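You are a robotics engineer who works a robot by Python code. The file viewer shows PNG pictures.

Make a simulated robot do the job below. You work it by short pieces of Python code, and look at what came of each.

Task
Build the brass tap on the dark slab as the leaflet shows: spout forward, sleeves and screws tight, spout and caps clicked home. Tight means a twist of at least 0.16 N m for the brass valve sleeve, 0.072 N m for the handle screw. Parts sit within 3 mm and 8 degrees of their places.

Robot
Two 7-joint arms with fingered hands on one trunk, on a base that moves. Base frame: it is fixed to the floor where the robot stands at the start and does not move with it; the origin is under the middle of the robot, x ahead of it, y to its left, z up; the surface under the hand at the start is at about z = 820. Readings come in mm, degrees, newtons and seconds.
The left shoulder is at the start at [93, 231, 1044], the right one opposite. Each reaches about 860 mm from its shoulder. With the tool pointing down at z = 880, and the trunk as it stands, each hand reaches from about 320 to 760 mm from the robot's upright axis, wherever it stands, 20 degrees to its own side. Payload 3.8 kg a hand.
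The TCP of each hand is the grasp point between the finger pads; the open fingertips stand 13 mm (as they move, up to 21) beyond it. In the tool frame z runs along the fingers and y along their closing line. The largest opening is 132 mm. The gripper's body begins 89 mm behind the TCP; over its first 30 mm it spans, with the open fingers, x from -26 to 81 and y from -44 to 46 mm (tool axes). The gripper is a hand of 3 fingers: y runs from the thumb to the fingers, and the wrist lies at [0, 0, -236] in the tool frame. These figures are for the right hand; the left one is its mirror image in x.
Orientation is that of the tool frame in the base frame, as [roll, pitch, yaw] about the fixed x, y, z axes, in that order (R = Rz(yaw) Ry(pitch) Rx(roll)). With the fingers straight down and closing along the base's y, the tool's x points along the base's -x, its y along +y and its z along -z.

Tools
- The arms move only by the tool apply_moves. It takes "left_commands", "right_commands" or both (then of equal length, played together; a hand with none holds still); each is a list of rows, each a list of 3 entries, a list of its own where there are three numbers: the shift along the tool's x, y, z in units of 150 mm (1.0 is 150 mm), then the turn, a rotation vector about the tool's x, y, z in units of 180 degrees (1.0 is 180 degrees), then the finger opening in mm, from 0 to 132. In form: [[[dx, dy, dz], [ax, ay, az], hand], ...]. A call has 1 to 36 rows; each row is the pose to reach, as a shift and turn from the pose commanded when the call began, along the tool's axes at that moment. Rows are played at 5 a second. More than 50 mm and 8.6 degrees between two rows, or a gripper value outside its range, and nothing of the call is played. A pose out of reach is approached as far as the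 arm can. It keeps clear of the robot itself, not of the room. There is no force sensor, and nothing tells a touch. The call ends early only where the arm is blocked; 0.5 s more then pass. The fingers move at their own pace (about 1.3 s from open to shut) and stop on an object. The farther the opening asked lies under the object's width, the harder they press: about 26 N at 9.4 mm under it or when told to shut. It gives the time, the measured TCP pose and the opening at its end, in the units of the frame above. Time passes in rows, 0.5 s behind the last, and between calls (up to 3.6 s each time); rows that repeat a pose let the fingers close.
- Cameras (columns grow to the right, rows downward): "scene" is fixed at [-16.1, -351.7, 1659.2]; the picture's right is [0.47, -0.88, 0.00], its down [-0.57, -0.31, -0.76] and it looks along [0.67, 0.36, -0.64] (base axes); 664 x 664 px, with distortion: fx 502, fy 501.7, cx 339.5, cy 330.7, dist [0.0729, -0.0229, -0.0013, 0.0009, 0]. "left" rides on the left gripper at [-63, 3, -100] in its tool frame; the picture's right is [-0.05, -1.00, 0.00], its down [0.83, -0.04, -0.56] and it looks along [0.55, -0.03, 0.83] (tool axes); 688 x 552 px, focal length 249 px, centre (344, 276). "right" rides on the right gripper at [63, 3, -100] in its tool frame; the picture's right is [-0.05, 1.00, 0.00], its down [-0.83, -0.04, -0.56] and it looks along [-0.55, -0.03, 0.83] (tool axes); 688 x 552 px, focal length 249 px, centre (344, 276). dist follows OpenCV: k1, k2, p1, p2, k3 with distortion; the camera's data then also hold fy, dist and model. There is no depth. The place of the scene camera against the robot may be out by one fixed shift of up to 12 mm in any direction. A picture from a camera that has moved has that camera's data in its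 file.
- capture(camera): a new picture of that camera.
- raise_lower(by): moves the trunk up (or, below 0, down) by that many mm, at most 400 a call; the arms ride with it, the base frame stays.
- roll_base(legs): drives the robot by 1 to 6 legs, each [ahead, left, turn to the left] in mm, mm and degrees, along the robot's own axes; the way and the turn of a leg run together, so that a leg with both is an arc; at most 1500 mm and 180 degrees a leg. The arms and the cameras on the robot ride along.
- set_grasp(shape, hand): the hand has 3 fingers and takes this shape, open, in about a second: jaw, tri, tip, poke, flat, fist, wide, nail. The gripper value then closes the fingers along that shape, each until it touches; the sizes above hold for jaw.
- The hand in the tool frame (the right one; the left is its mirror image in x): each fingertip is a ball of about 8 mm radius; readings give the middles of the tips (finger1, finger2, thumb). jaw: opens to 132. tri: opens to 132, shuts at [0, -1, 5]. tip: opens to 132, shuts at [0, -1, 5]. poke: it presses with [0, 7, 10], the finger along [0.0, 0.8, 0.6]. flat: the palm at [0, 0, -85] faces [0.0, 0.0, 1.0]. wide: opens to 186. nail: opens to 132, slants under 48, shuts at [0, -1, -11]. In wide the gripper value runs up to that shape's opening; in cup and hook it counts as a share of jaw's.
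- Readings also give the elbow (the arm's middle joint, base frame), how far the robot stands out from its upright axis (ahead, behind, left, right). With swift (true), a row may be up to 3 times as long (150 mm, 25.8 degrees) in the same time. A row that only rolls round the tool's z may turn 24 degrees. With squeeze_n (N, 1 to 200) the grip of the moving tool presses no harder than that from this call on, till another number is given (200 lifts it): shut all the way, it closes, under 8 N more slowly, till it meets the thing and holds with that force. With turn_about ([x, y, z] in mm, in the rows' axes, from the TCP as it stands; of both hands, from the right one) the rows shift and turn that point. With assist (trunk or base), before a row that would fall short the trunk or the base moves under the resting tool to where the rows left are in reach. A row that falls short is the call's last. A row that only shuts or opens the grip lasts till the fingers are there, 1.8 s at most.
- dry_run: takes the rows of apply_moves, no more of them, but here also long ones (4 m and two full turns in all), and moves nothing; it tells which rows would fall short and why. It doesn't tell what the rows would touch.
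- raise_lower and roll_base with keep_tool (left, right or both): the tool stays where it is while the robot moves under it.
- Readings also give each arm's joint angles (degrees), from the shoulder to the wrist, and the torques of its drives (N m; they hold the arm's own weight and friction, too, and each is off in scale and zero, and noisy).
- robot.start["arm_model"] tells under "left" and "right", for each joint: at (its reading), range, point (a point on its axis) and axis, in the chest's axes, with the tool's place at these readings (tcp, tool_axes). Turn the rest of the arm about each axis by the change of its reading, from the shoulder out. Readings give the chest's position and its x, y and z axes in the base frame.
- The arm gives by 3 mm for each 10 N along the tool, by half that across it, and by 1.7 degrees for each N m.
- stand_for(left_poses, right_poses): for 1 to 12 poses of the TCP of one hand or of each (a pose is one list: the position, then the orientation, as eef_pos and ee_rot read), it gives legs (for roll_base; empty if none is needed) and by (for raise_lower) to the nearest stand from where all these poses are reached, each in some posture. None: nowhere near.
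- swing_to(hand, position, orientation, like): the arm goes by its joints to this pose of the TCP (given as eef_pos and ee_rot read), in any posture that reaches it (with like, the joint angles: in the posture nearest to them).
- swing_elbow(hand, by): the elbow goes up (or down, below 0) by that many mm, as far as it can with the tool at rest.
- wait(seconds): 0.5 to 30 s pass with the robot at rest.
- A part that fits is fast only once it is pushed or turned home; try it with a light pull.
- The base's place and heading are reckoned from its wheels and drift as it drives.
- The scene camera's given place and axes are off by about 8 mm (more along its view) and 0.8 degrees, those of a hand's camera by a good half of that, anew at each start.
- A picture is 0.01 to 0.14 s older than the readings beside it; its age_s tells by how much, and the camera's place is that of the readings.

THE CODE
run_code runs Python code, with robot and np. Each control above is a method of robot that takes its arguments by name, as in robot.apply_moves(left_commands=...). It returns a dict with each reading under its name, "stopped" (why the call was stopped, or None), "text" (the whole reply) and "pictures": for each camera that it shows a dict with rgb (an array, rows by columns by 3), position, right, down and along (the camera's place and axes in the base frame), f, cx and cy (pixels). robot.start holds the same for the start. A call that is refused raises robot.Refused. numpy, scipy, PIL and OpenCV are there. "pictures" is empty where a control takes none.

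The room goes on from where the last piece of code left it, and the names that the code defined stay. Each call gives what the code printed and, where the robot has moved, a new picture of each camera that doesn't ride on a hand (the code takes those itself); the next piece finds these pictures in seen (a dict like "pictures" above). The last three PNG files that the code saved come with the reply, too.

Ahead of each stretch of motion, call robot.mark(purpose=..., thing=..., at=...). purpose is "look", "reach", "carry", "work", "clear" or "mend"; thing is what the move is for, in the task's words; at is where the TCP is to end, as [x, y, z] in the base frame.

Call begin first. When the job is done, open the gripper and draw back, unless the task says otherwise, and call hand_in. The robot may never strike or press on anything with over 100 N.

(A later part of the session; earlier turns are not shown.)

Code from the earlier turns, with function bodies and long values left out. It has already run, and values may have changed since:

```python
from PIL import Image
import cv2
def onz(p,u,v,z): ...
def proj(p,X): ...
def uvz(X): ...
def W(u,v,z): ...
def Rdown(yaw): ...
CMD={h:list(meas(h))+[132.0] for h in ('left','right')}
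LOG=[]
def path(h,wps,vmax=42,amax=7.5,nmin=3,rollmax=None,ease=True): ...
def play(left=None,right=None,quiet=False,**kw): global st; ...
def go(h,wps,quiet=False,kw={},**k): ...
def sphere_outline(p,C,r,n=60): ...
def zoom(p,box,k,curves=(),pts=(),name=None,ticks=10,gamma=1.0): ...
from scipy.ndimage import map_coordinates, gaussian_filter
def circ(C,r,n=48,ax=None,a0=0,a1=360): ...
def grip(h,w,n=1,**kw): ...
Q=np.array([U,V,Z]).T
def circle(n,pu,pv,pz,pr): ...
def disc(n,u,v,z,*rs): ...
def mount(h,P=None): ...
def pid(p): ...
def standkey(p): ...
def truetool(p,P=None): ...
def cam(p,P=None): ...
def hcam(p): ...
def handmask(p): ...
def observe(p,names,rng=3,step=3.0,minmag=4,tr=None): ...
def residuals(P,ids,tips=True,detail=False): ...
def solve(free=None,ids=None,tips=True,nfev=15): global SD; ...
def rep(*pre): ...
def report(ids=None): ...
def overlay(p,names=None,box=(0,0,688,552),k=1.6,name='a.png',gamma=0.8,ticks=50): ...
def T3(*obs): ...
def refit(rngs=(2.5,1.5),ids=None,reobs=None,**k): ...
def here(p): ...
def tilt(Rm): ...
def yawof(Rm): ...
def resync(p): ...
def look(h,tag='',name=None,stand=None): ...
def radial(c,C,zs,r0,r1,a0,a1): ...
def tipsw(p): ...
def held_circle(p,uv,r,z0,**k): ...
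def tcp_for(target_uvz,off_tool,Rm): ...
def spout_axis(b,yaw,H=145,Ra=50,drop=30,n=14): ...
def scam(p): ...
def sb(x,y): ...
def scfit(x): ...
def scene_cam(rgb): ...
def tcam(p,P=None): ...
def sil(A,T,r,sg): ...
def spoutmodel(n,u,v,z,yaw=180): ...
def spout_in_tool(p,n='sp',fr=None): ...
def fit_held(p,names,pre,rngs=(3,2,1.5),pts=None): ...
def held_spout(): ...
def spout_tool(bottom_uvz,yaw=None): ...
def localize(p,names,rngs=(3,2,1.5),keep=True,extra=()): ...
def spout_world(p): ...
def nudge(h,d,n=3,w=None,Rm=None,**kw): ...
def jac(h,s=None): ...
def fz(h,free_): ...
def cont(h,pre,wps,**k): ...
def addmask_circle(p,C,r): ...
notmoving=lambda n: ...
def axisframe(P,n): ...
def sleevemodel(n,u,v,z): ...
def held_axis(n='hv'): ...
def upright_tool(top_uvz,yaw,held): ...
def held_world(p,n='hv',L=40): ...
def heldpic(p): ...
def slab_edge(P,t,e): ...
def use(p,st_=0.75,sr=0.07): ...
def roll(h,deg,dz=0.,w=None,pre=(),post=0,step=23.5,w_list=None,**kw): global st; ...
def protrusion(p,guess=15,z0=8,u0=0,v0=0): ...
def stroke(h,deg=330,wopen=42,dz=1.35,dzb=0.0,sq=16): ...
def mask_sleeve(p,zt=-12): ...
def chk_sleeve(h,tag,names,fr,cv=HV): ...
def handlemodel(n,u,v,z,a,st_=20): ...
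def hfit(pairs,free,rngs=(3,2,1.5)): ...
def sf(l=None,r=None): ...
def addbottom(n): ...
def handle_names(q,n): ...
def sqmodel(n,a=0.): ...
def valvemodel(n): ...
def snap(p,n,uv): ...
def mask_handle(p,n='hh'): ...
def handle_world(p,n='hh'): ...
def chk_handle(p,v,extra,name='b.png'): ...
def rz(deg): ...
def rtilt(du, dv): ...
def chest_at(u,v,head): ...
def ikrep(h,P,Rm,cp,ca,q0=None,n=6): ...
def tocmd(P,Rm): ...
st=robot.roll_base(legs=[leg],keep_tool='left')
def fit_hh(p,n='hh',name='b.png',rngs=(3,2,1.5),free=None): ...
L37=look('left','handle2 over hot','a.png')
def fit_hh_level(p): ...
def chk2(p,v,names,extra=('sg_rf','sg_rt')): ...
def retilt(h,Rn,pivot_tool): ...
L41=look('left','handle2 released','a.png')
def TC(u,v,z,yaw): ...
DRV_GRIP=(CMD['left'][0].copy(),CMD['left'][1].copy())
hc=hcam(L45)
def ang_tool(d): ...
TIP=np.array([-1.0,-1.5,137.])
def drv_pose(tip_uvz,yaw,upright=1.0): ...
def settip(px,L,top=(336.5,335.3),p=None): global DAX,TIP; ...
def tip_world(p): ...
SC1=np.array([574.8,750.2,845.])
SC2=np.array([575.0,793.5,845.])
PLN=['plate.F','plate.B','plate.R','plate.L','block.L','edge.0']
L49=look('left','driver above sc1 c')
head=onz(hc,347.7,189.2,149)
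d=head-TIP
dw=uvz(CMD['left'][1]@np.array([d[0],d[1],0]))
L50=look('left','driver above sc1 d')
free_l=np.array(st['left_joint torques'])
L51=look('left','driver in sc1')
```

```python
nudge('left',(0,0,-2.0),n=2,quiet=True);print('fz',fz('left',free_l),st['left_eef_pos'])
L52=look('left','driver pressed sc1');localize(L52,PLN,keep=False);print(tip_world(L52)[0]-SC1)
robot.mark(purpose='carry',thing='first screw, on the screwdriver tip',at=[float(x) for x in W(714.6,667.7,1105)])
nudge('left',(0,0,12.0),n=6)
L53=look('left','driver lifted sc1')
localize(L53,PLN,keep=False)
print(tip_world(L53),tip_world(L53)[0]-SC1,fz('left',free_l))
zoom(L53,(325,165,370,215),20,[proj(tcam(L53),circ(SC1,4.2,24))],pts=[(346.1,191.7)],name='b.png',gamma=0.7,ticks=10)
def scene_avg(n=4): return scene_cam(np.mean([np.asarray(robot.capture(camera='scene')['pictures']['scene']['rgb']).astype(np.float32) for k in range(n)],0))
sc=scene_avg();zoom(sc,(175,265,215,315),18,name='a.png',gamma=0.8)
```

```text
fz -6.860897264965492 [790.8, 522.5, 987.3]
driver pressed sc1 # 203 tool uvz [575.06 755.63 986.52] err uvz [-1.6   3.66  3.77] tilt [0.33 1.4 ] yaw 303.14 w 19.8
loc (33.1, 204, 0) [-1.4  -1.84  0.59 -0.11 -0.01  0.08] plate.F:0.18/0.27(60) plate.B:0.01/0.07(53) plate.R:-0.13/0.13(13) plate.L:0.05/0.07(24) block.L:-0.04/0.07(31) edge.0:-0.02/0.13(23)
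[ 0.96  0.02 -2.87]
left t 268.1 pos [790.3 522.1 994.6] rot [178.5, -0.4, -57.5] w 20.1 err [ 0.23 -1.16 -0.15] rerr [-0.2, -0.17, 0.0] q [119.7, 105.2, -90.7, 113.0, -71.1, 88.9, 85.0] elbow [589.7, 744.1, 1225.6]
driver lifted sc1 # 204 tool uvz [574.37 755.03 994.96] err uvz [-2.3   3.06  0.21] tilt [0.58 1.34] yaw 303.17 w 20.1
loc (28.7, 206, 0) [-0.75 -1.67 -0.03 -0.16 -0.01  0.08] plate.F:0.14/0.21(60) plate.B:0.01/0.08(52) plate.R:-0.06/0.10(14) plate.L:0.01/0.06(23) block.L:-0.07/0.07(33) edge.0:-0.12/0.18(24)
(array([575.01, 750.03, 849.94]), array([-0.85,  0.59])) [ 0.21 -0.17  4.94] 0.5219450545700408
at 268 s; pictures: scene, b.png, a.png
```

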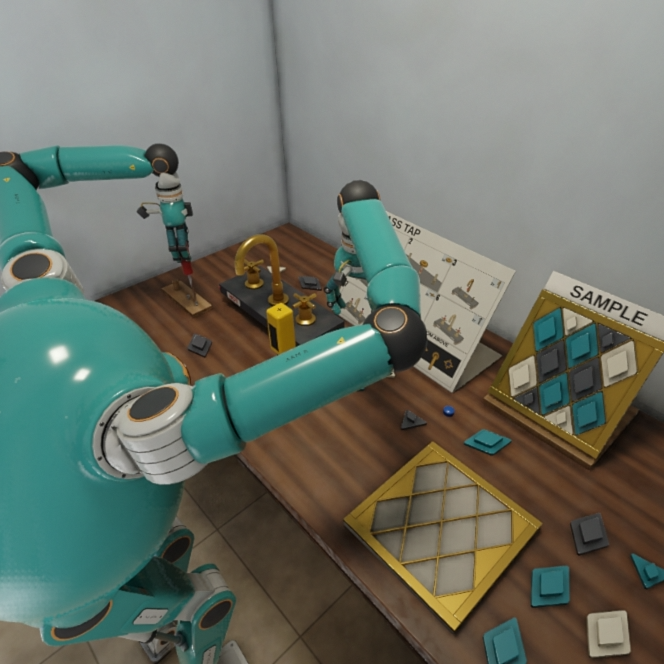

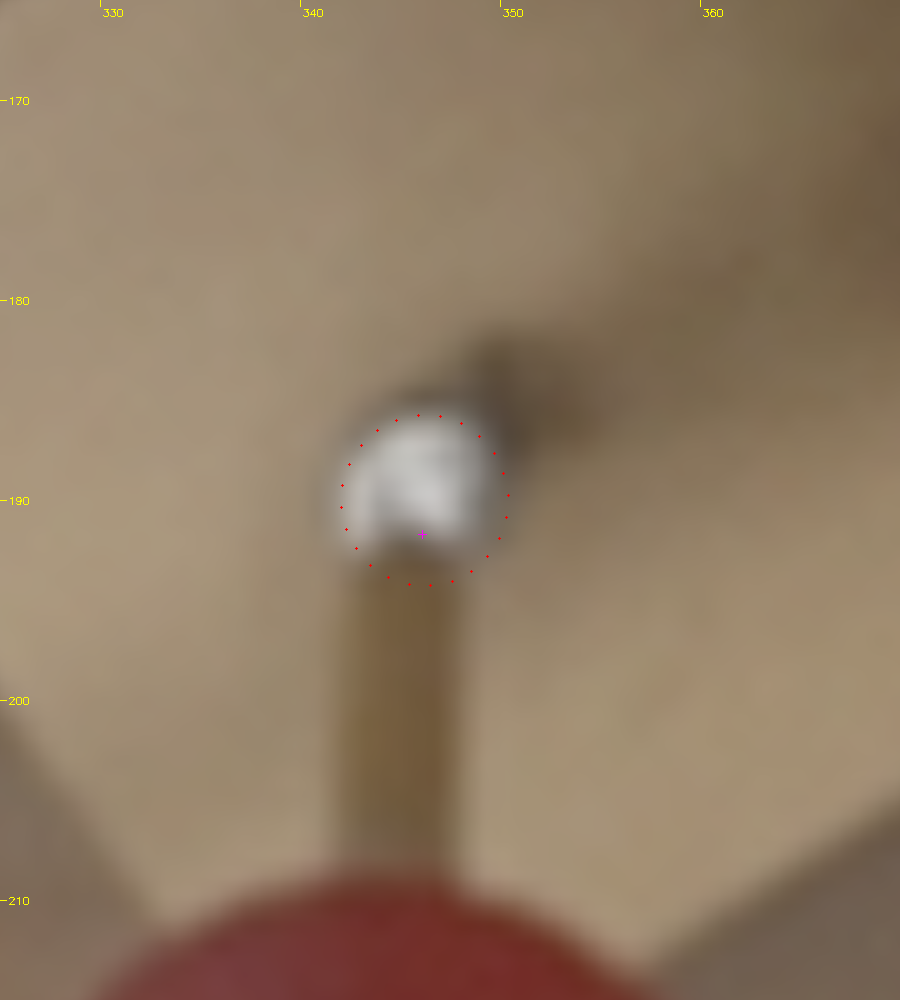

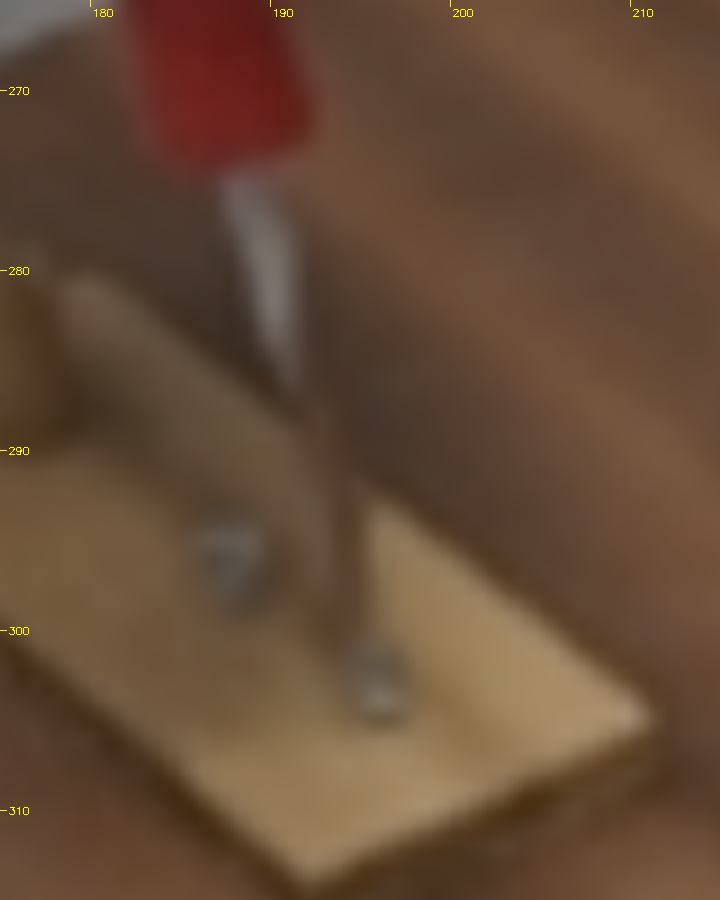

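```python
hole=np.array([481.2,343.9,890.])
robot.mark(purpose='carry',thing='red screwdriver back to its block',at=[float(x) for x in DRV_GRIP[0]])
settip((345.6,192.3),145);print(TIP)
t0=tip_world(L53)[0]
lp=path('left',[(*drv_pose([570,742,880],303),0),(*drv_pose([500,590,915],303),0),(*drv_pose([482,420,920],304),0),(*drv_pose(hole+[0,3,17],305),0),(*drv_pose(hole+[0,0,10],305),0)],vmax=36)
print(len(lp))
play(left=lp)
L54=look('left','driver over block')
BLN=['block.F','block.L','block.R','slab.F','cold.sf','edge.0']
localize(L54,BLN,keep=False)
print(tip_world(L54),tip_world(L54)[0]-hole)
zoom(L54,(320,160,375,215),16,[proj(tcam(L54),circ(hole,5,24))],pts=[(345.6,192.3)],name='b.png',gamma=0.7,ticks=10)
```

```text
[  1.91  -1.3  145.  ]
15
left t 271.5 pos [ 566.8  166.8 1045.6] rot [178.4, 0.7, -55.7] w 20.0 err [ 1.1  -0.78  0.6 ] rerr [-0.12, 0.14, -0.18] q [143.9, 45.7, -86.8, 114.7, -55.2, 77.5, 148.8] elbow [673.5, 447.7, 1324.6]
driver over block # 205 tool uvz [ 482.8   344.91 1046.48] err uvz [2.49 2.29 1.48] tilt [1.53 0.88] yaw 304.81 w 20.0
loc (35.9, 170, 0) [-0.24 -0.97  0.09 -0.06 -0.14  0.01] block.F:0.15/0.15(23) block.L:-0.17/0.17(49) block.R:0.14/0.14(17) slab.F:0.05/0.08(38) cold.sf:0.47/0.47(16) edge.0:-0.16/0.16(27)
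(array([481.74, 341.59, 901.57]), array([-0.04,  0.17])) [ 0.54 -2.31 11.57]
at 272 s; pictures: scene, b.png
```

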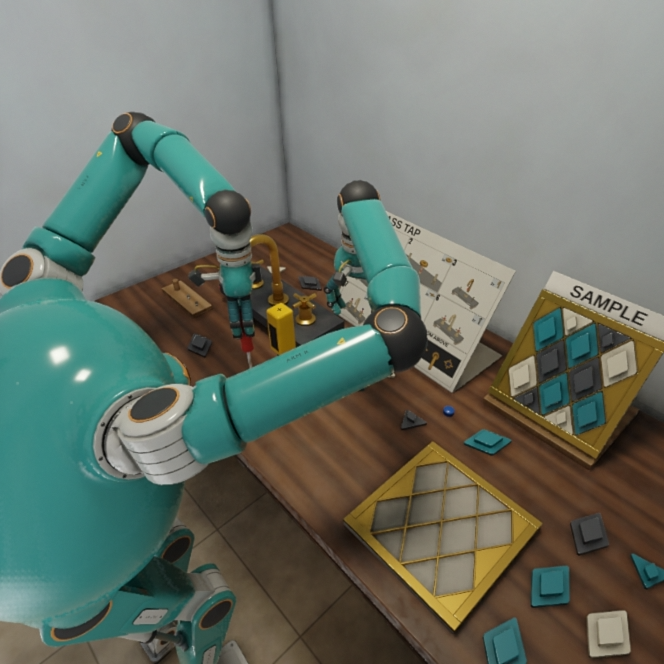

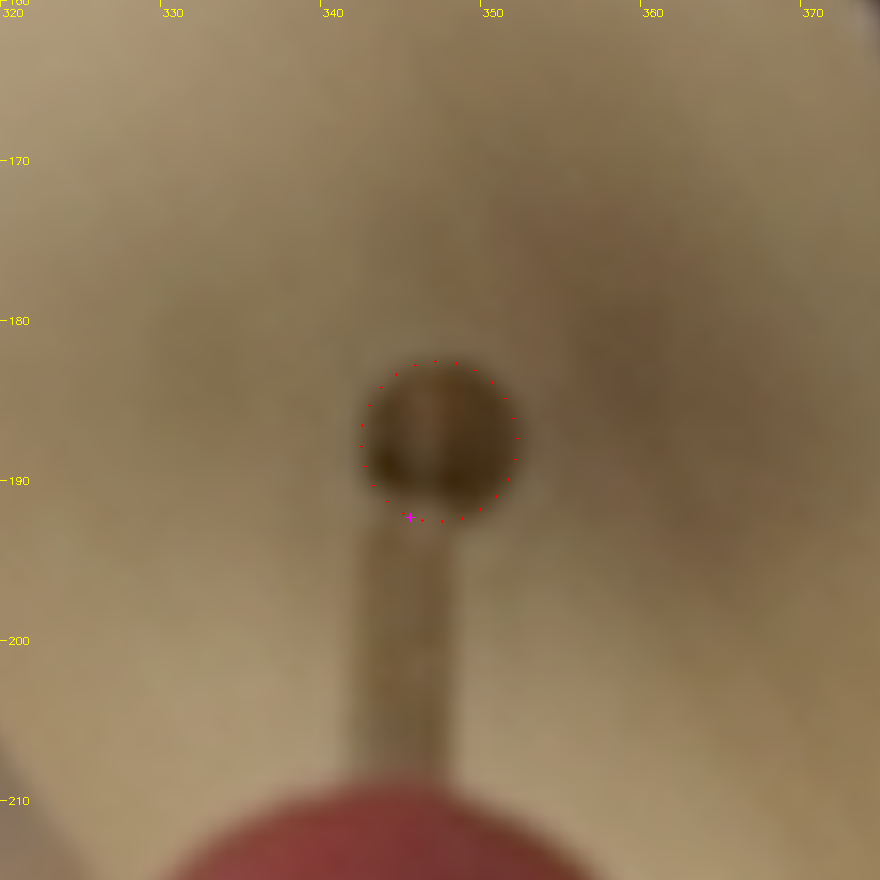

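```python
P,Rm,_=CMD['left'];free_l=np.array(st['left_joint torques'])
P1=P+W(-0.5,2.0,0)
lp=path('left',[(P1+[0,0,-8],Rm,0),(P1+[0,0,-24],Rm,0)],vmax=7)
play(left=lp,quiet=True);f1=fz('left',free_l);print('fz',f1,st['left_eef_pos'])
if f1>-4:
    P2=P1.copy();P2[2]=969.5
    go('left',[(P2,Rm,0)],vmax=14)
    print('fz',fz('left',free_l))
L55=look('left','driver in block','a.png')
```

```text
fz -0.08155464367706981 [565.9, 168.7, 1020.8]
left t 274.2 pos [566.4 169.7 970.9] rot [178.4, 0.6, -55.7] w 20.2 err [0.53 0.07 1.4 ] rerr [-0.21, 0.09, -0.18] q [139.2, 42.9, -93.1, 120.1, -64.2, 68.5, 153.3] elbow [690.1, 430.3, 1300.9]
fz 0.637051952954244
driver in block # 206 tool uvz [482.58 347.28 970.02] err uvz [2.76 2.66 0.52] tilt [1.4  0.92] yaw 304.91 w 20.2
at 274 s; pictures: scene, a.png
```

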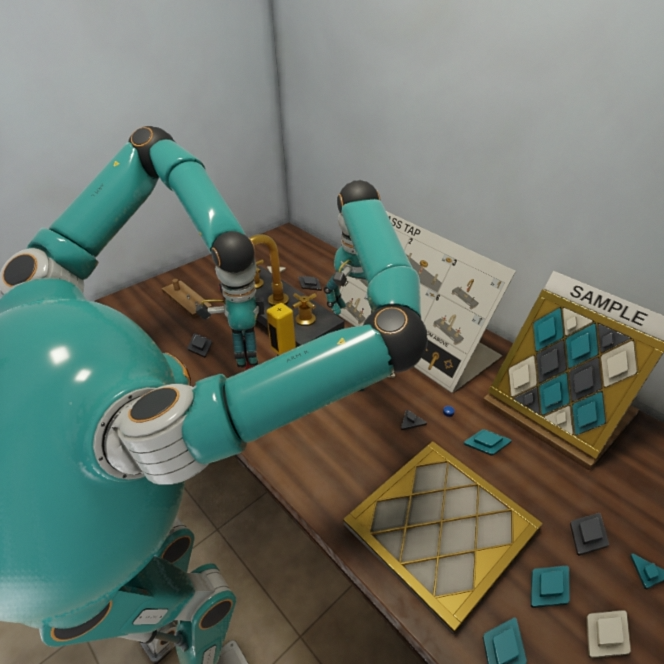

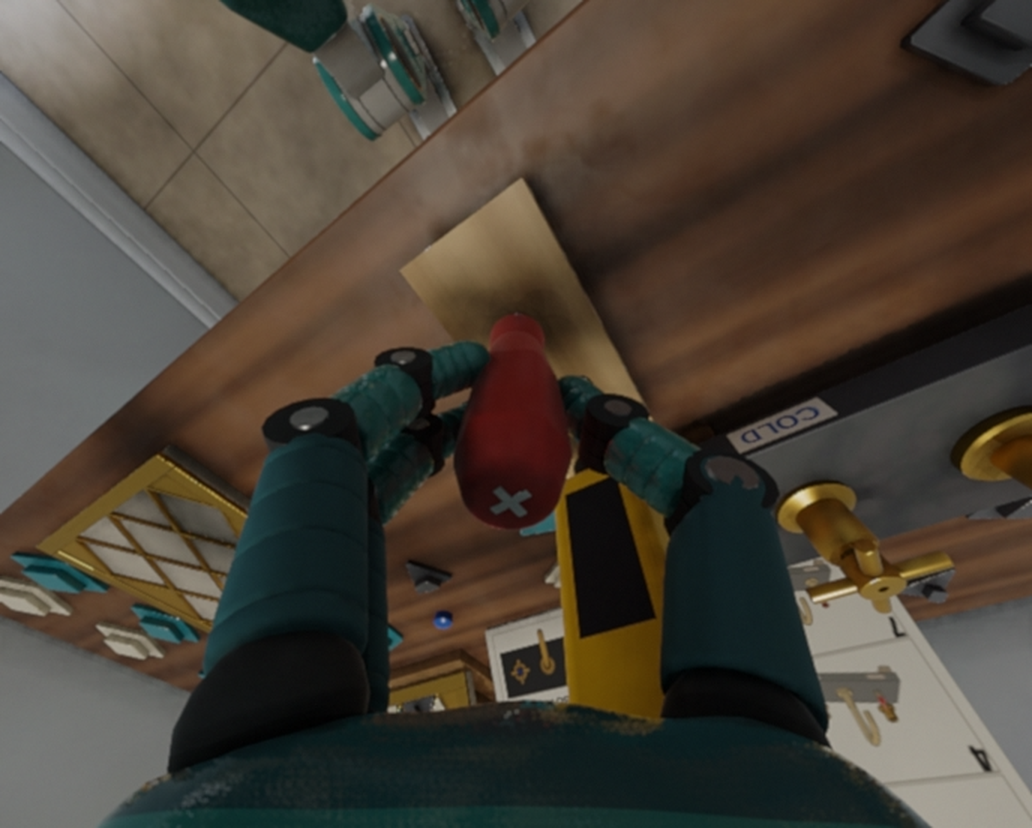

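```python
robot.mark(purpose='clear',thing='red screwdriver',at=[float(x) for x in CMD['left'][0]+[0,0,85]])
grip('left',54)
assert st['left_width']>50
L56=look('left','driver released')
P,Rm,_=CMD['left']
PINCH=np.array([-6.0,-0.4,4.6])
def pinch_pose(uvz_,yaw,off=None):
    R_=Rdown(yaw);return tocmd(tcp_for(uvz_,PINCH if off is None else off,R_),R_)
Pa,Ra=pinch_pose([SC1[0],SC1[1],843+22],296)
robot.mark(purpose='reach',thing='first handle screw',at=[float(x) for x in Pa-[0,0,22]])
lp=path('left',[(P+[0,0,45],Rm,54),(*TC(482,358,1050,304),54),(*TC(486,470,1040,302),40),(*TC(520,660,950,298),20),(Pa+W(-6,-10,25),Ra,16),(Pa,Ra,16)],vmax=38)
print(len(lp));print(np.array([uvz(p[0]) for p in lp]).round().tolist())
play(left=lp)
print(st['left_fingertips'])
L57=look('left','over sc1','a.png')
zoom(L57,(290,200,400,310),9,name='b.png',gamma=0.7,ticks=10)
```

```text
left t 275.6 pos [566.3 169.7 970.9] rot [178.4, 0.6, -55.7] w 53.2 err [0.43 0.07 1.4 ] rerr [-0.21, 0.09, -0.18] q [139.2, 42.9, -93.0, 120.1, -64.2, 68.5, 153.3] elbow [690.1, 430.3, 1300.9]
driver released # 207 tool uvz [482.59 347.28 970.09] err uvz [2.77 2.66 0.59] tilt [1.45 0.95] yaw 304.92 w 53.2
16
[[480.0, 345.0, 986.0], [480.0, 345.0, 1016.0], [480.0, 356.0, 1050.0], [481.0, 385.0, 1048.0], [482.0, 428.0, 1045.0], [485.0, 469.0, 1040.0], [489.0, 504.0, 1031.0], [493.0, 539.0, 1017.0], [498.0, 574.0, 1000.0], [504.0, 607.0, 981.0], [513.0, 638.0, 962.0], [526.0, 667.0, 944.0], [546.0, 696.0, 927.0], [567.0, 722.0, 907.0], [577.0, 736.0, 885.0], [580.0, 742.0, 870.0]]
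left t 279.3 pos [792.5 512.9 869.8] rot [179.9, 0.0, -64.3] w 15.9 err [2.52 0.54 0.2 ] rerr [-0.04, 0.09, 0.2] q [116.6, 100.2, -108.2, 116.9, -82.0, 68.5, 82.6] elbow [612.1, 727.7, 1211.2]
[[-12.3, 16.4, 4.9], [12.7, 16.4, 6.2], [0.6, -17.2, 4.1]]
over sc1 # 208 tool uvz [579.28 746.48 868.58] err uvz [-0.85  4.84 -1.02] tilt [-0.01  0.09] yaw 296.23 w 15.9
at 279 s; pictures: scene, a.png, b.png
```

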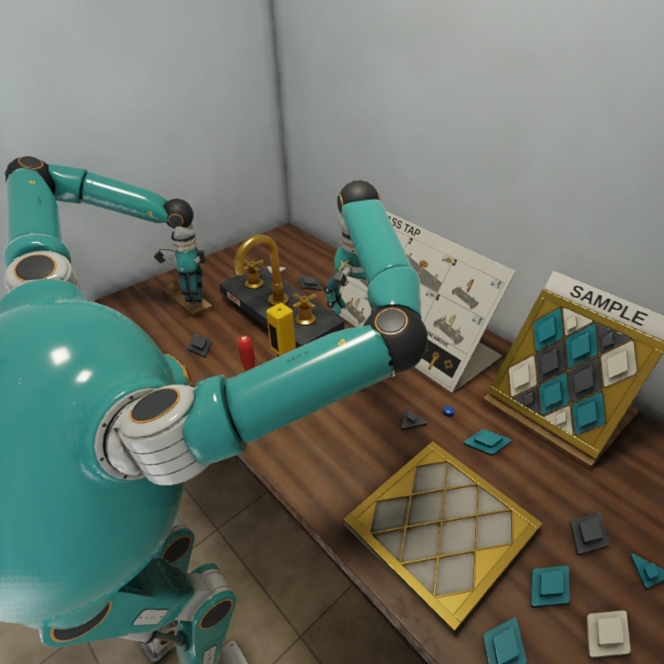

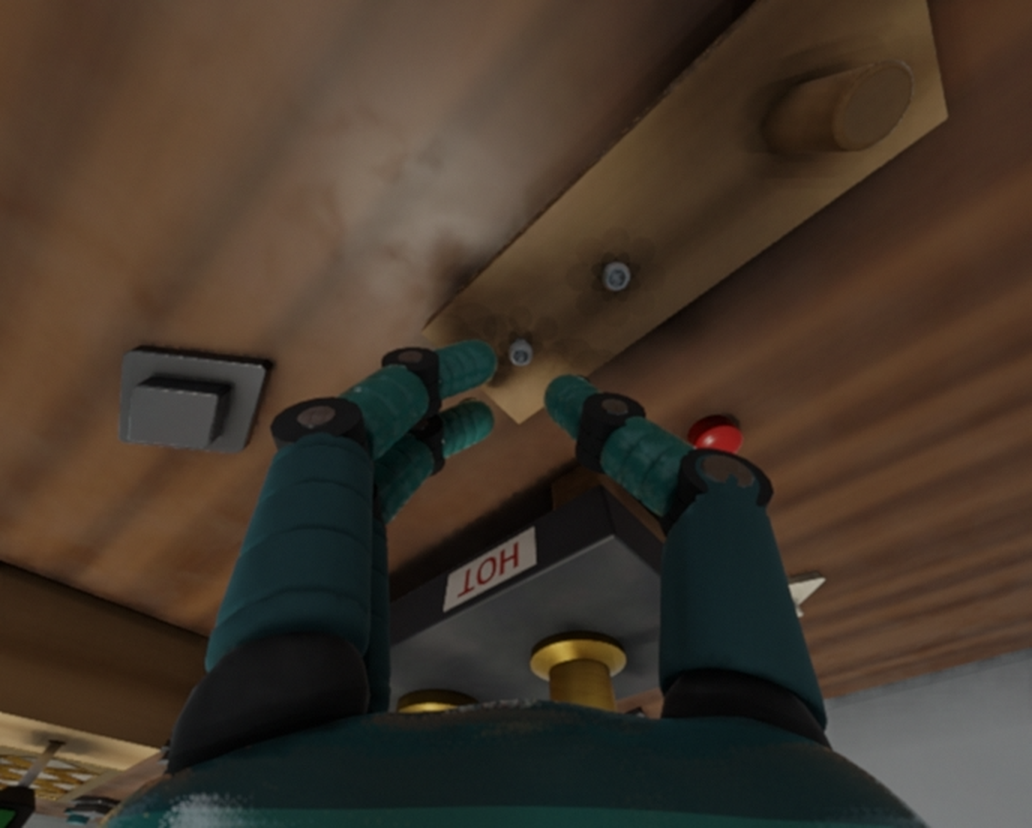

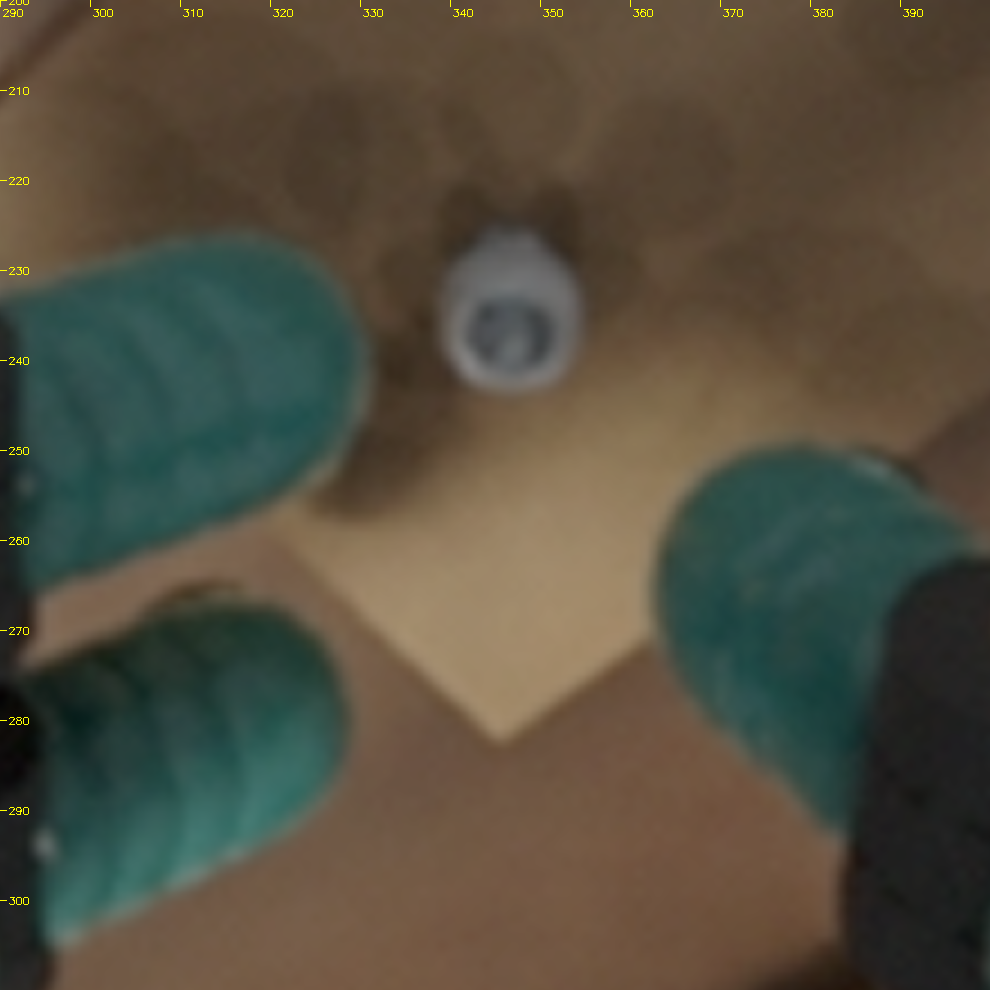

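```python
localize(L57,['plate.F','plate.B','plate.R','plate.L','hot.sf','slab.F','slab.L'],keep=False)
def screwcurves(c,C,rh=4.5,hh=4.0,rt=3.8,rr=2.7,rs=2.3,ln=12):
    C=np.array(C,float)
    return [proj(c,circ(C,rr,20)),proj(c,circ(C-[0,0,0.7],rh,32)),proj(c,circ(C-[0,0,hh],rh,32)),proj(c,circ(C-[0,0,ln],rs,16))]
ims=[]
for p in (LOG[117],LOG[81],L57,L41):
    row=[]
    for C in (SC1,SC2):
        c=tcam(p);uv=proj(c,C-[0,0,4])[0];d=(C-c['position'])@c['along'];hw=int(round(11*249/d))
        im=zoom(p,(uv[0]-hw,uv[1]-hw,uv[0]+hw,uv[1]+hw),300/(2*hw),screwcurves(c,C),gamma=0.65,ticks=0)
        row.append(cv2.resize(im,(300,300)))
    ims.append(np.vstack(row))
Image.fromarray(np.hstack(ims)).save('a.png')
zoom(L57,(385,160,440,205),18,name='b.png',gamma=0.65)
zoom(LOG[117],(545,190,600,235),18,name='c.png',gamma=0.65)
```

```text
loc (76.5, 184, 1) [-1.   -0.37  0.97 -0.14  0.    0.06] plate.F:-0.01/0.07(45) plate.B:0.14/0.14(50) plate.R:0.29/0.29(11) plate.L:-0.01/0.06(26) hot.sf:0.03/0.15(29) slab.F:-1.15/1.15(15) slab.L:-0.38/0.38(8)
at 279 s; pictures: a.png, b.png, c.png
```

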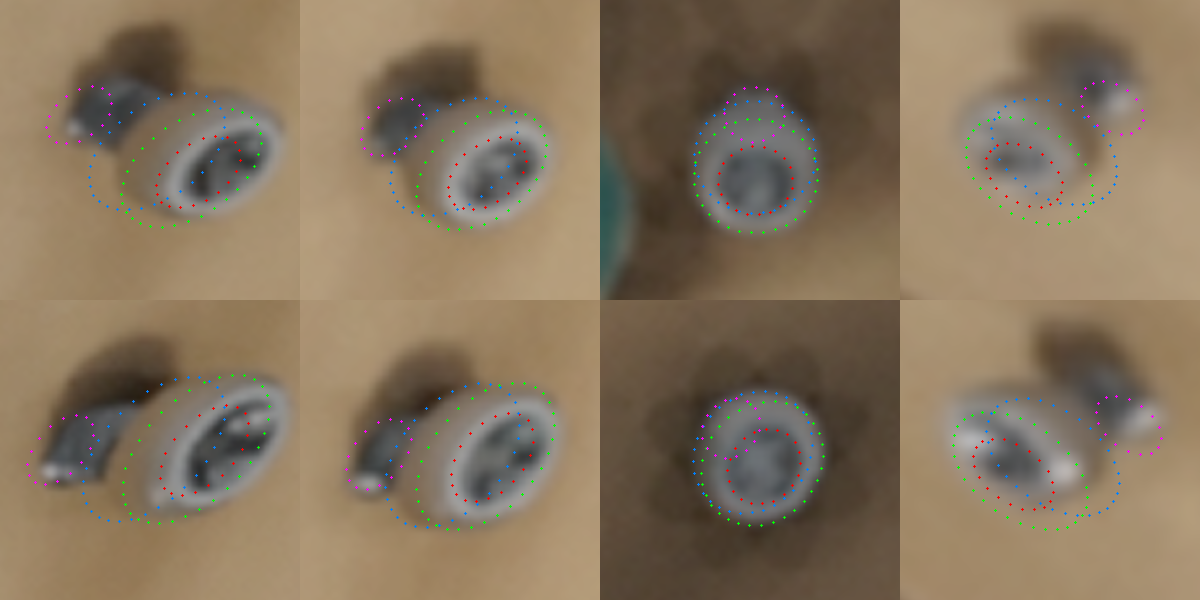

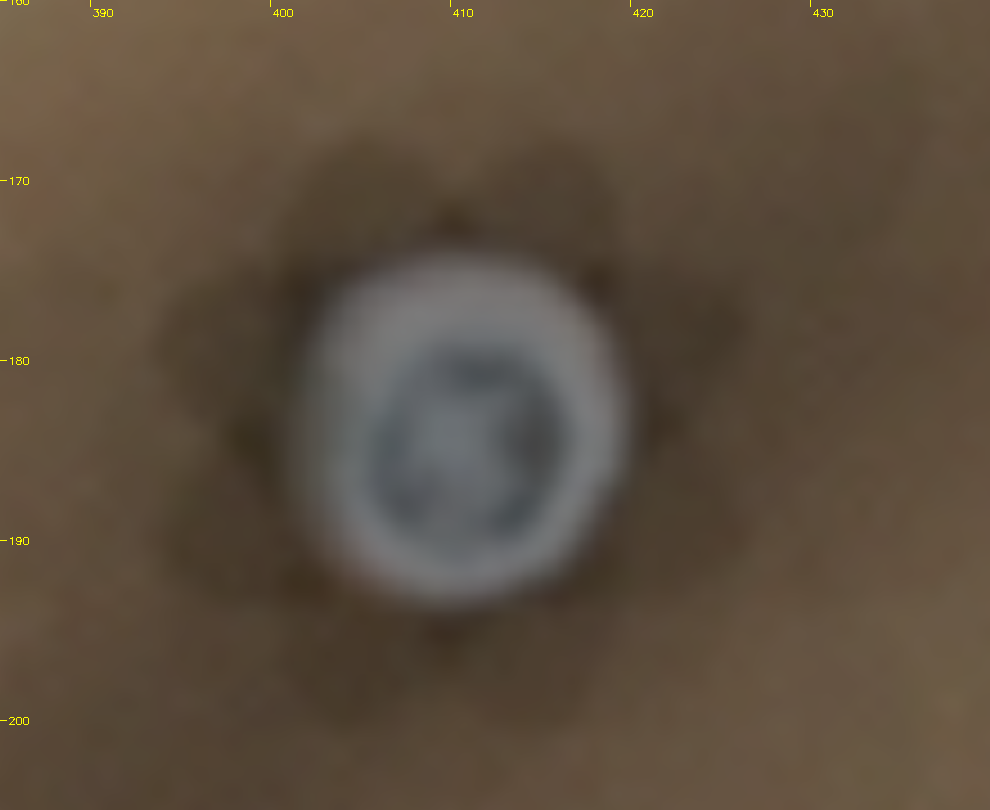

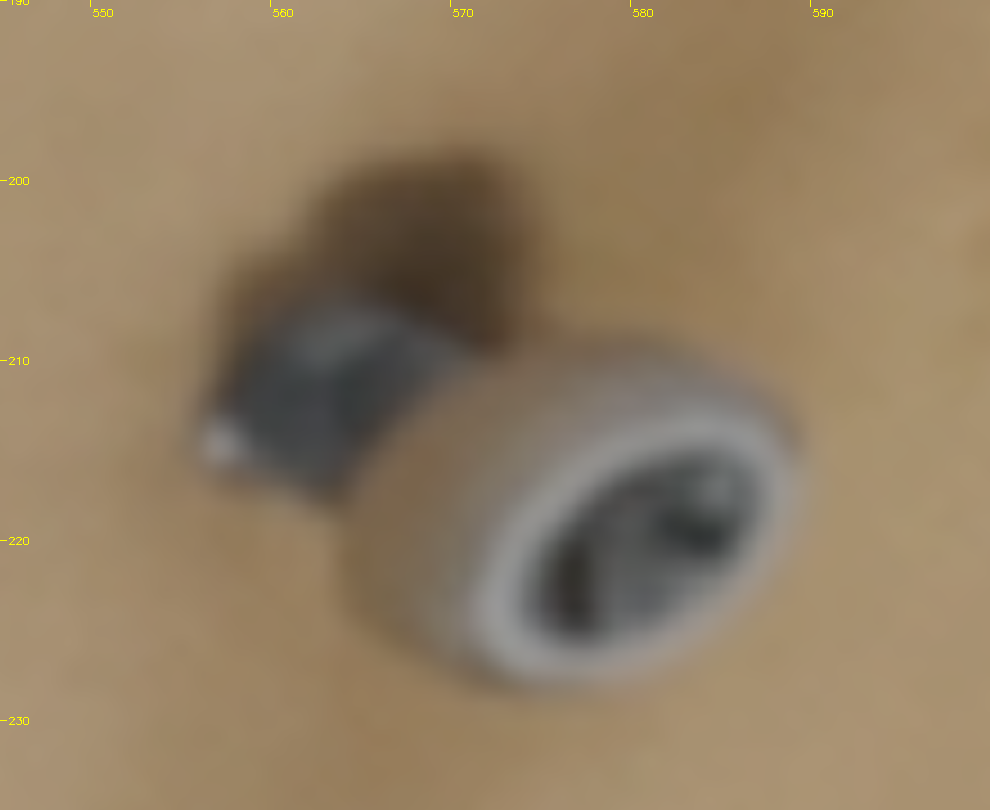

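```python
for p in (L41,L37,LOG[117],LOG[81]): localize(p,['plate.F','plate.B','plate.R','plate.L'],keep=False)
# recess centre by darkness-weighted ellipse fit at trial heights
def recess(p,C):
    c=tcam(p);C=np.array(C,float);best=None
    g=np.asarray(p['rgb']).astype(np.float32).mean(2)
    for du in np.arange(-3,3.01,0.25):
        for dv in np.arange(-3,3.01,0.25):
            a=proj(c,circ(C+[du,dv,0],3.4,20));b=proj(c,circ(C+[du,dv,0],2.0,20))
            s_=np.median(map_coordinates(g,a[:,::-1].T,order=1))-np.mean(map_coordinates(g,b[:,::-1].T,order=1))
            s_+=np.mean(map_coordinates(g,a[:,::-1].T,order=1))-np.mean(map_coordinates(g,b[:,::-1].T,order=1))
            if best is None or s_>best[0]: best=(s_,proj(c,C+[du,dv,0])[0])
    return best[1]
for C in (SC1,SC2):
    ob=[(p,recess(p,C)) for p in (LOG[117],LOG[81],L57,L41,L37)]
    print(T3(*ob),[np.round(o[1],1).tolist() for o in ob])
```

```text
loc (4.2, 99, 0) [-1.02  0.37  0.57  0.01  0.02  0.01] plate.F:-0.02/0.04(44) plate.B:0.04/0.09(55)
loc (4.4, 123, 0) [-0.72 -0.1  -0.19 -0.03  0.01 -0.01] plate.F:-0.02/0.03(51) plate.B:0.07/0.12(60) plate.L:-0.05/0.08(12)
loc (6.8, 94, 0) [-1.56  0.28  0.27 -0.02 -0.02  0.03] plate.F:0.01/0.06(37) plate.B:-0.03/0.04(25) plate.R:0.01/0.07(32)
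loc (3.3, 108, 0) [-0.5   0.21 -0.01 -0.02  0.    0.04] plate.F:-0.01/0.09(41) plate.B:-0.02/0.06(40) plate.R:-0.01/0.08(27)
(array([574.71, 750.88, 845.76]), [0.4, 0.5, 0.4, 1.0, 0.3]) [[580.5, 220.6], [535.0, 203.1], [347.0, 237.2], [165.6, 242.1], [176.1, 230.2]]
(array([574.58, 793.47, 845.68]), [0.1, 0.1, 0.3, 0.8, 0.6]) [[636.0, 110.3], [567.8, 116.2], [411.2, 184.7], [116.1, 207.7], [130.9, 195.2]]
at 279 s; pictures: none, as the robot has not moved
```

```python
SC1=np.array([574.7,750.7,845.8]);SC2=np.array([574.7,793.5,845.8])
def intool_px(p,px,z):
    T,Rm=truetool(p);return Rm.T@(Q@onz(tcam(p),*px,z)-T)
s_=intool_px(L57,(346.9,237.3),845.8);print(s_)
want=np.array([-6.0,-0.4,2.5]);d=CMD['left'][1]@(s_-want);print(uvz(d))
nudge('left',uvz(d),n=6)
L58=look('left','around sc1','a.png')
localize(L58,['plate.F','plate.B','plate.R','plate.L','hot.sf'],keep=False)
px=recess(L58,SC1);print(px,intool_px(L58,px,845.8),here(L58)[0],st['left_fingertips'])
hc=hcam(L58)
zoom(L58,(295,205,400,310),10,[sphere_outline(hc,t,7.4,30) for t in ([-12,16,5],[0,-17,4],[12,16,5])],pts=[px,proj(hc,want)[0]],name='b.png',gamma=0.7,ticks=10)
```

```text
[-5.92 -0.71 23.73]
[  0.28   0.16 -21.23]
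left t 280.7 pos [789.7 512.8 848. ] rot [-180.0, 0.0, -64.3] w 15.9 err [-0.6   0.38 -0.37] rerr [0.0, -0.0, 0.2] q [114.0, 98.7, -108.9, 116.9, -83.9, 65.2, 83.9] elbow [623.3, 725.8, 1207.3]
around sc1 # 209 tool uvz [577.75 744.97 847.47] err uvz [-2.66  3.17 -0.9 ] tilt [-0.03  0.07] yaw 296.35 w 15.9
loc (13.8, 112, 0) [-0.49 -1.12  0.98 -0.07 -0.03  0.  ] plate.F:-0.05/0.09(41) plate.B:0.06/0.09(48) plate.R:0.01/0.04(8) hot.sf:0.08/0.10(15)
[351.12 253.61] [-7.   -2.51  2.64] [577.66 743.75 848.46] [[-12.3, 16.4, 4.9], [12.0, 16.6, 6.3], [0.6, -17.2, 4.1]]
at 281 s; pictures: scene, a.png, b.png
```

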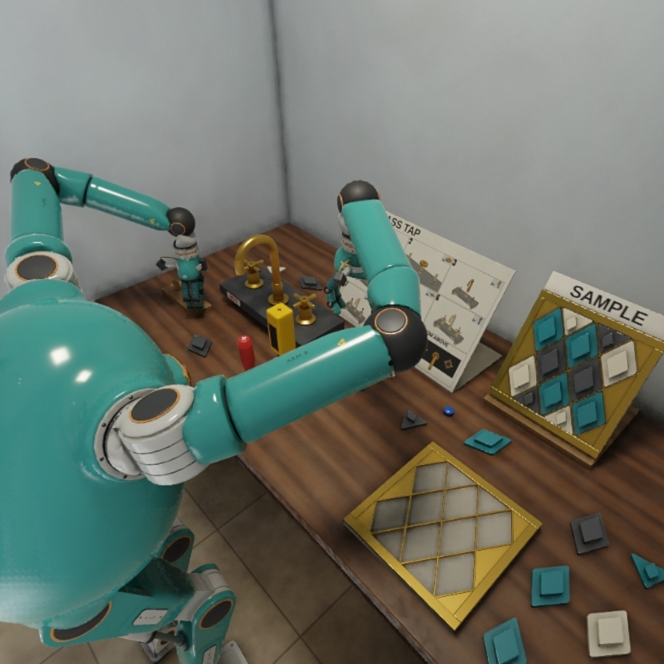

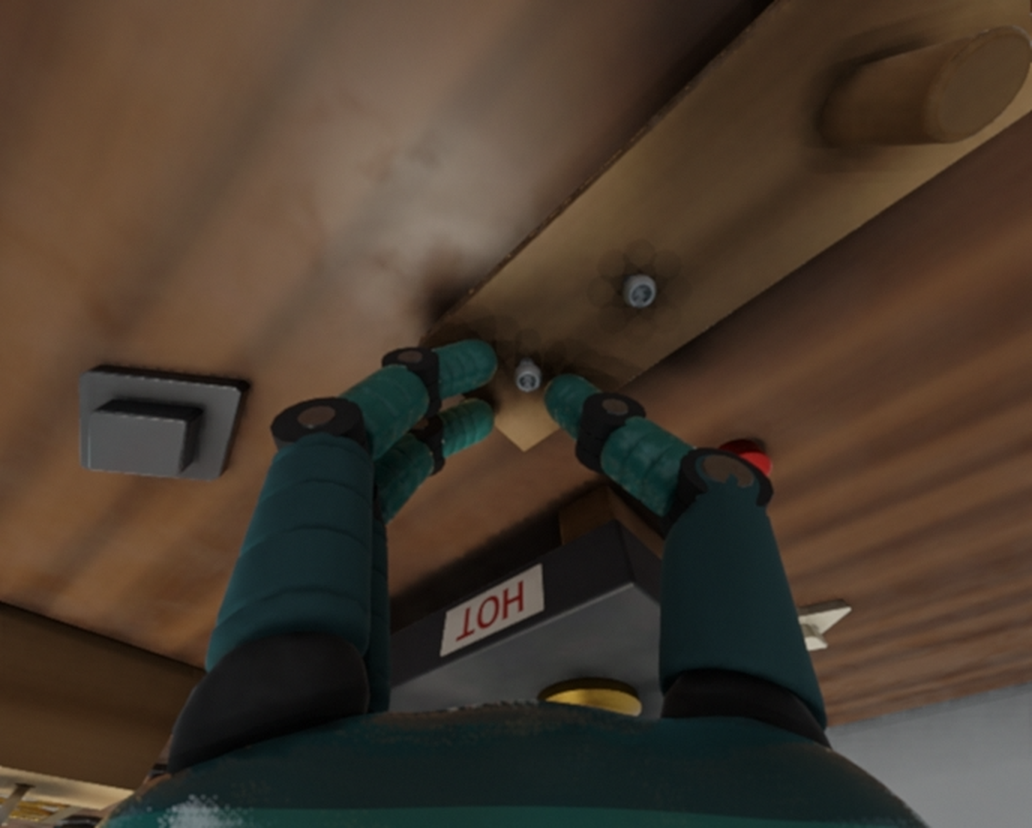

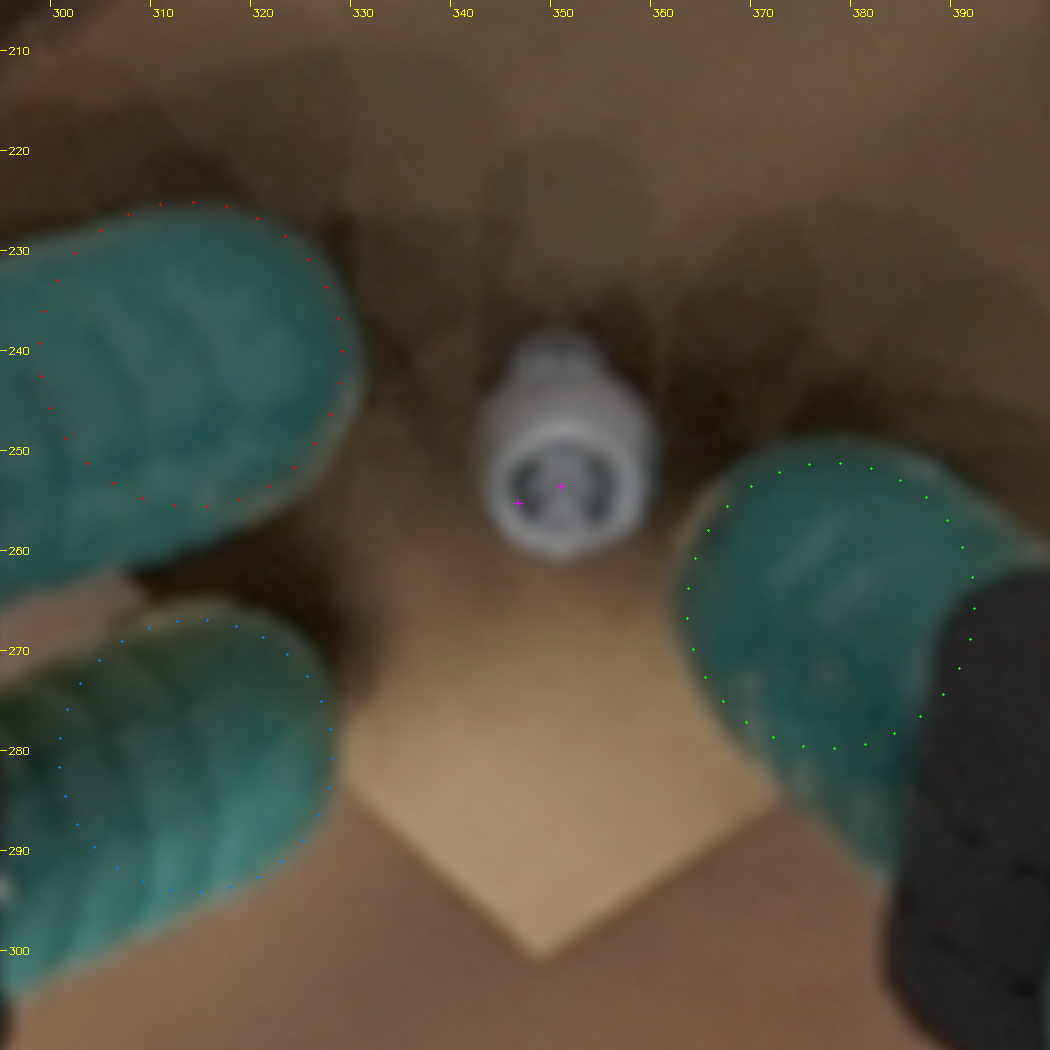

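```python
d=CMD['left'][1]@np.array([-0.9,-1.9,0])
nudge('left',uvz(d),n=5)
def around(tag,C,z=845.8,names=('plate.F','plate.B','plate.R','plate.L','hot.sf')):
    p=look('left',tag);localize(p,list(names),keep=False)
    px=recess(p,C);s_=intool_px(p,px,z);print(px,'screw in tool',s_,'tool',here(p)[0],st['left_fingertips'])
    zoom(p,(295,205,400,310),10,pts=[px,proj(hc,want)[0]],name='b.png',gamma=0.7,ticks=10);return p,s_
L59,s_=around('around sc1 b',SC1)
```

```text
left t 281.8 pos [791.2 513.9 848.5] rot [-180.0, -0.1, -64.1] w 16.6 err [-0.43 -0.15  0.13] rerr [-0.09, -0.04, 0.4] q [113.9, 98.9, -108.9, 116.6, -83.8, 65.2, 83.5] elbow [621.3, 729.4, 1205.3]
around sc1 b # 210 tool uvz [579.31 746.78 848.62] err uvz [-1.83  3.01  0.25] tilt [-0.01  0.02] yaw 296.33 w 16.6
loc (45.5, 116, 2) [-1.39  0.21  0.45  0.04  0.02  0.06] plate.F:-0.21/0.22(41) plate.B:0.63/0.63(48) plate.R:-0.13/0.13(6) plate.L:0.27/0.31(7) hot.sf:-0.05/0.09(14)
[347.26 255.92] screw in tool [-5.23 -0.7   3.27] tool [577.93 746.52 849.07] [[-12.3, 16.4, 4.9], [11.3, 16.3, 5.2], [0.6, -17.2, 4.1]]
at 282 s; pictures: scene, b.png
```

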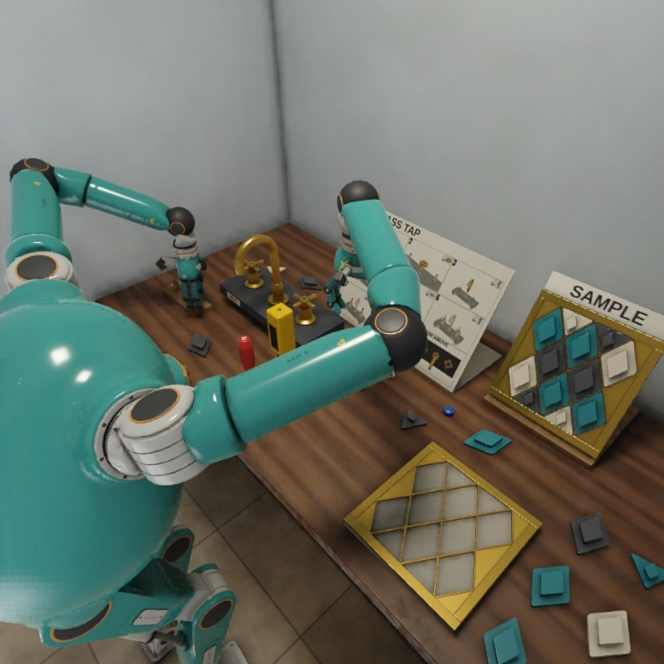

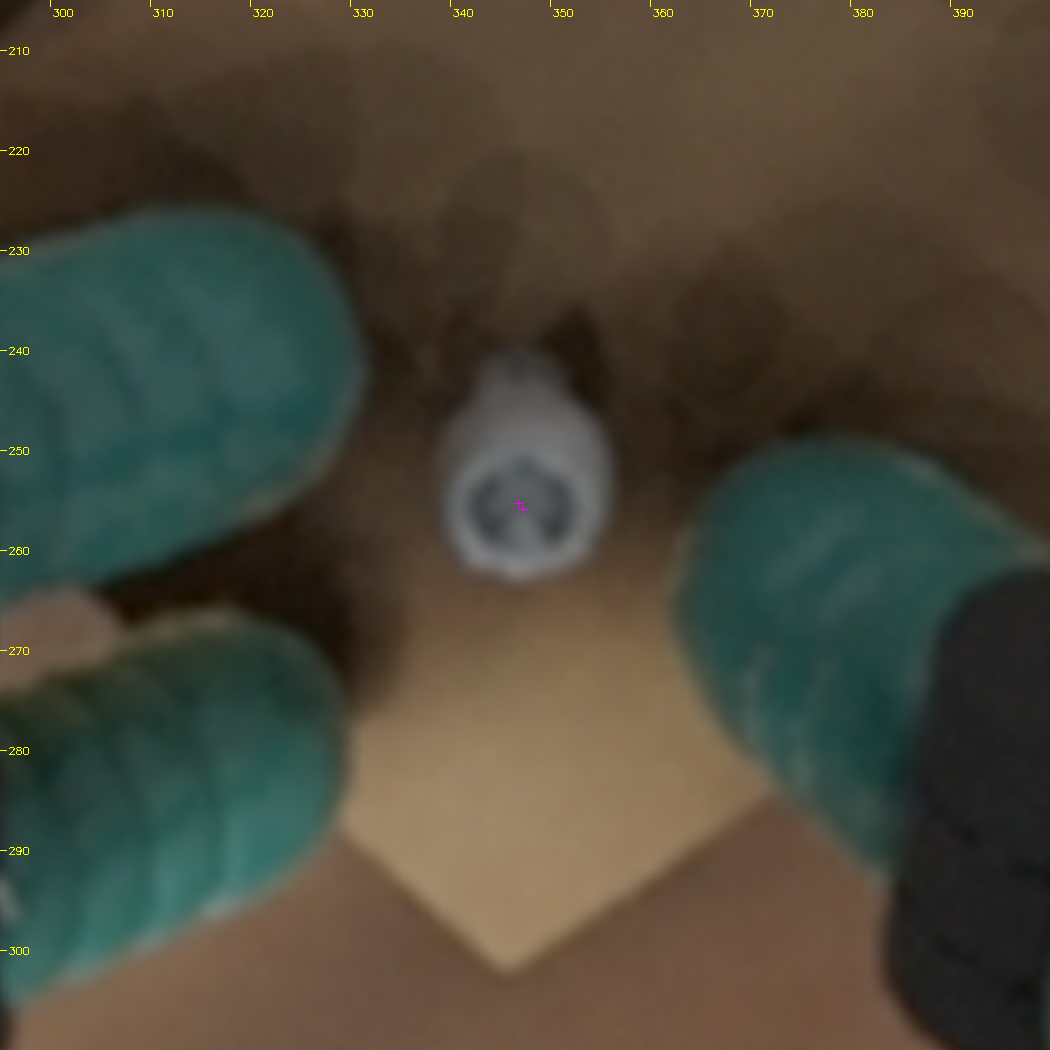

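```python
grip('left',1.5,squeeze_n=7)
print(st['left_fingertips'])
L60=look('left','sc1 pinched')
zoom(L60,(295,205,400,310),10,pts=[proj(hc,want)[0]],name='b.png',gamma=0.7,ticks=10)
```

```text
left t 282.9 pos [791.2 513.7 848.7] rot [179.9, 0.0, -64.2] w 0.3 err [-0.43 -0.35  0.33] rerr [-0.04, 0.09, 0.3] q [113.9, 98.9, -108.9, 116.6, -83.7, 65.3, 83.5] elbow [621.3, 729.4, 1205.3]
[[-11.6, 10.5, 6.1], [11.5, 5.7, 3.5], [0.0, -8.7, 4.2]]
sc1 pinched # 211 tool uvz [579.41 746.53 848.88] err uvz [-1.73  2.76  0.5 ] tilt [0.04 0.01] yaw 296.31 w 0.3
at 283 s; pictures: scene, b.png
```

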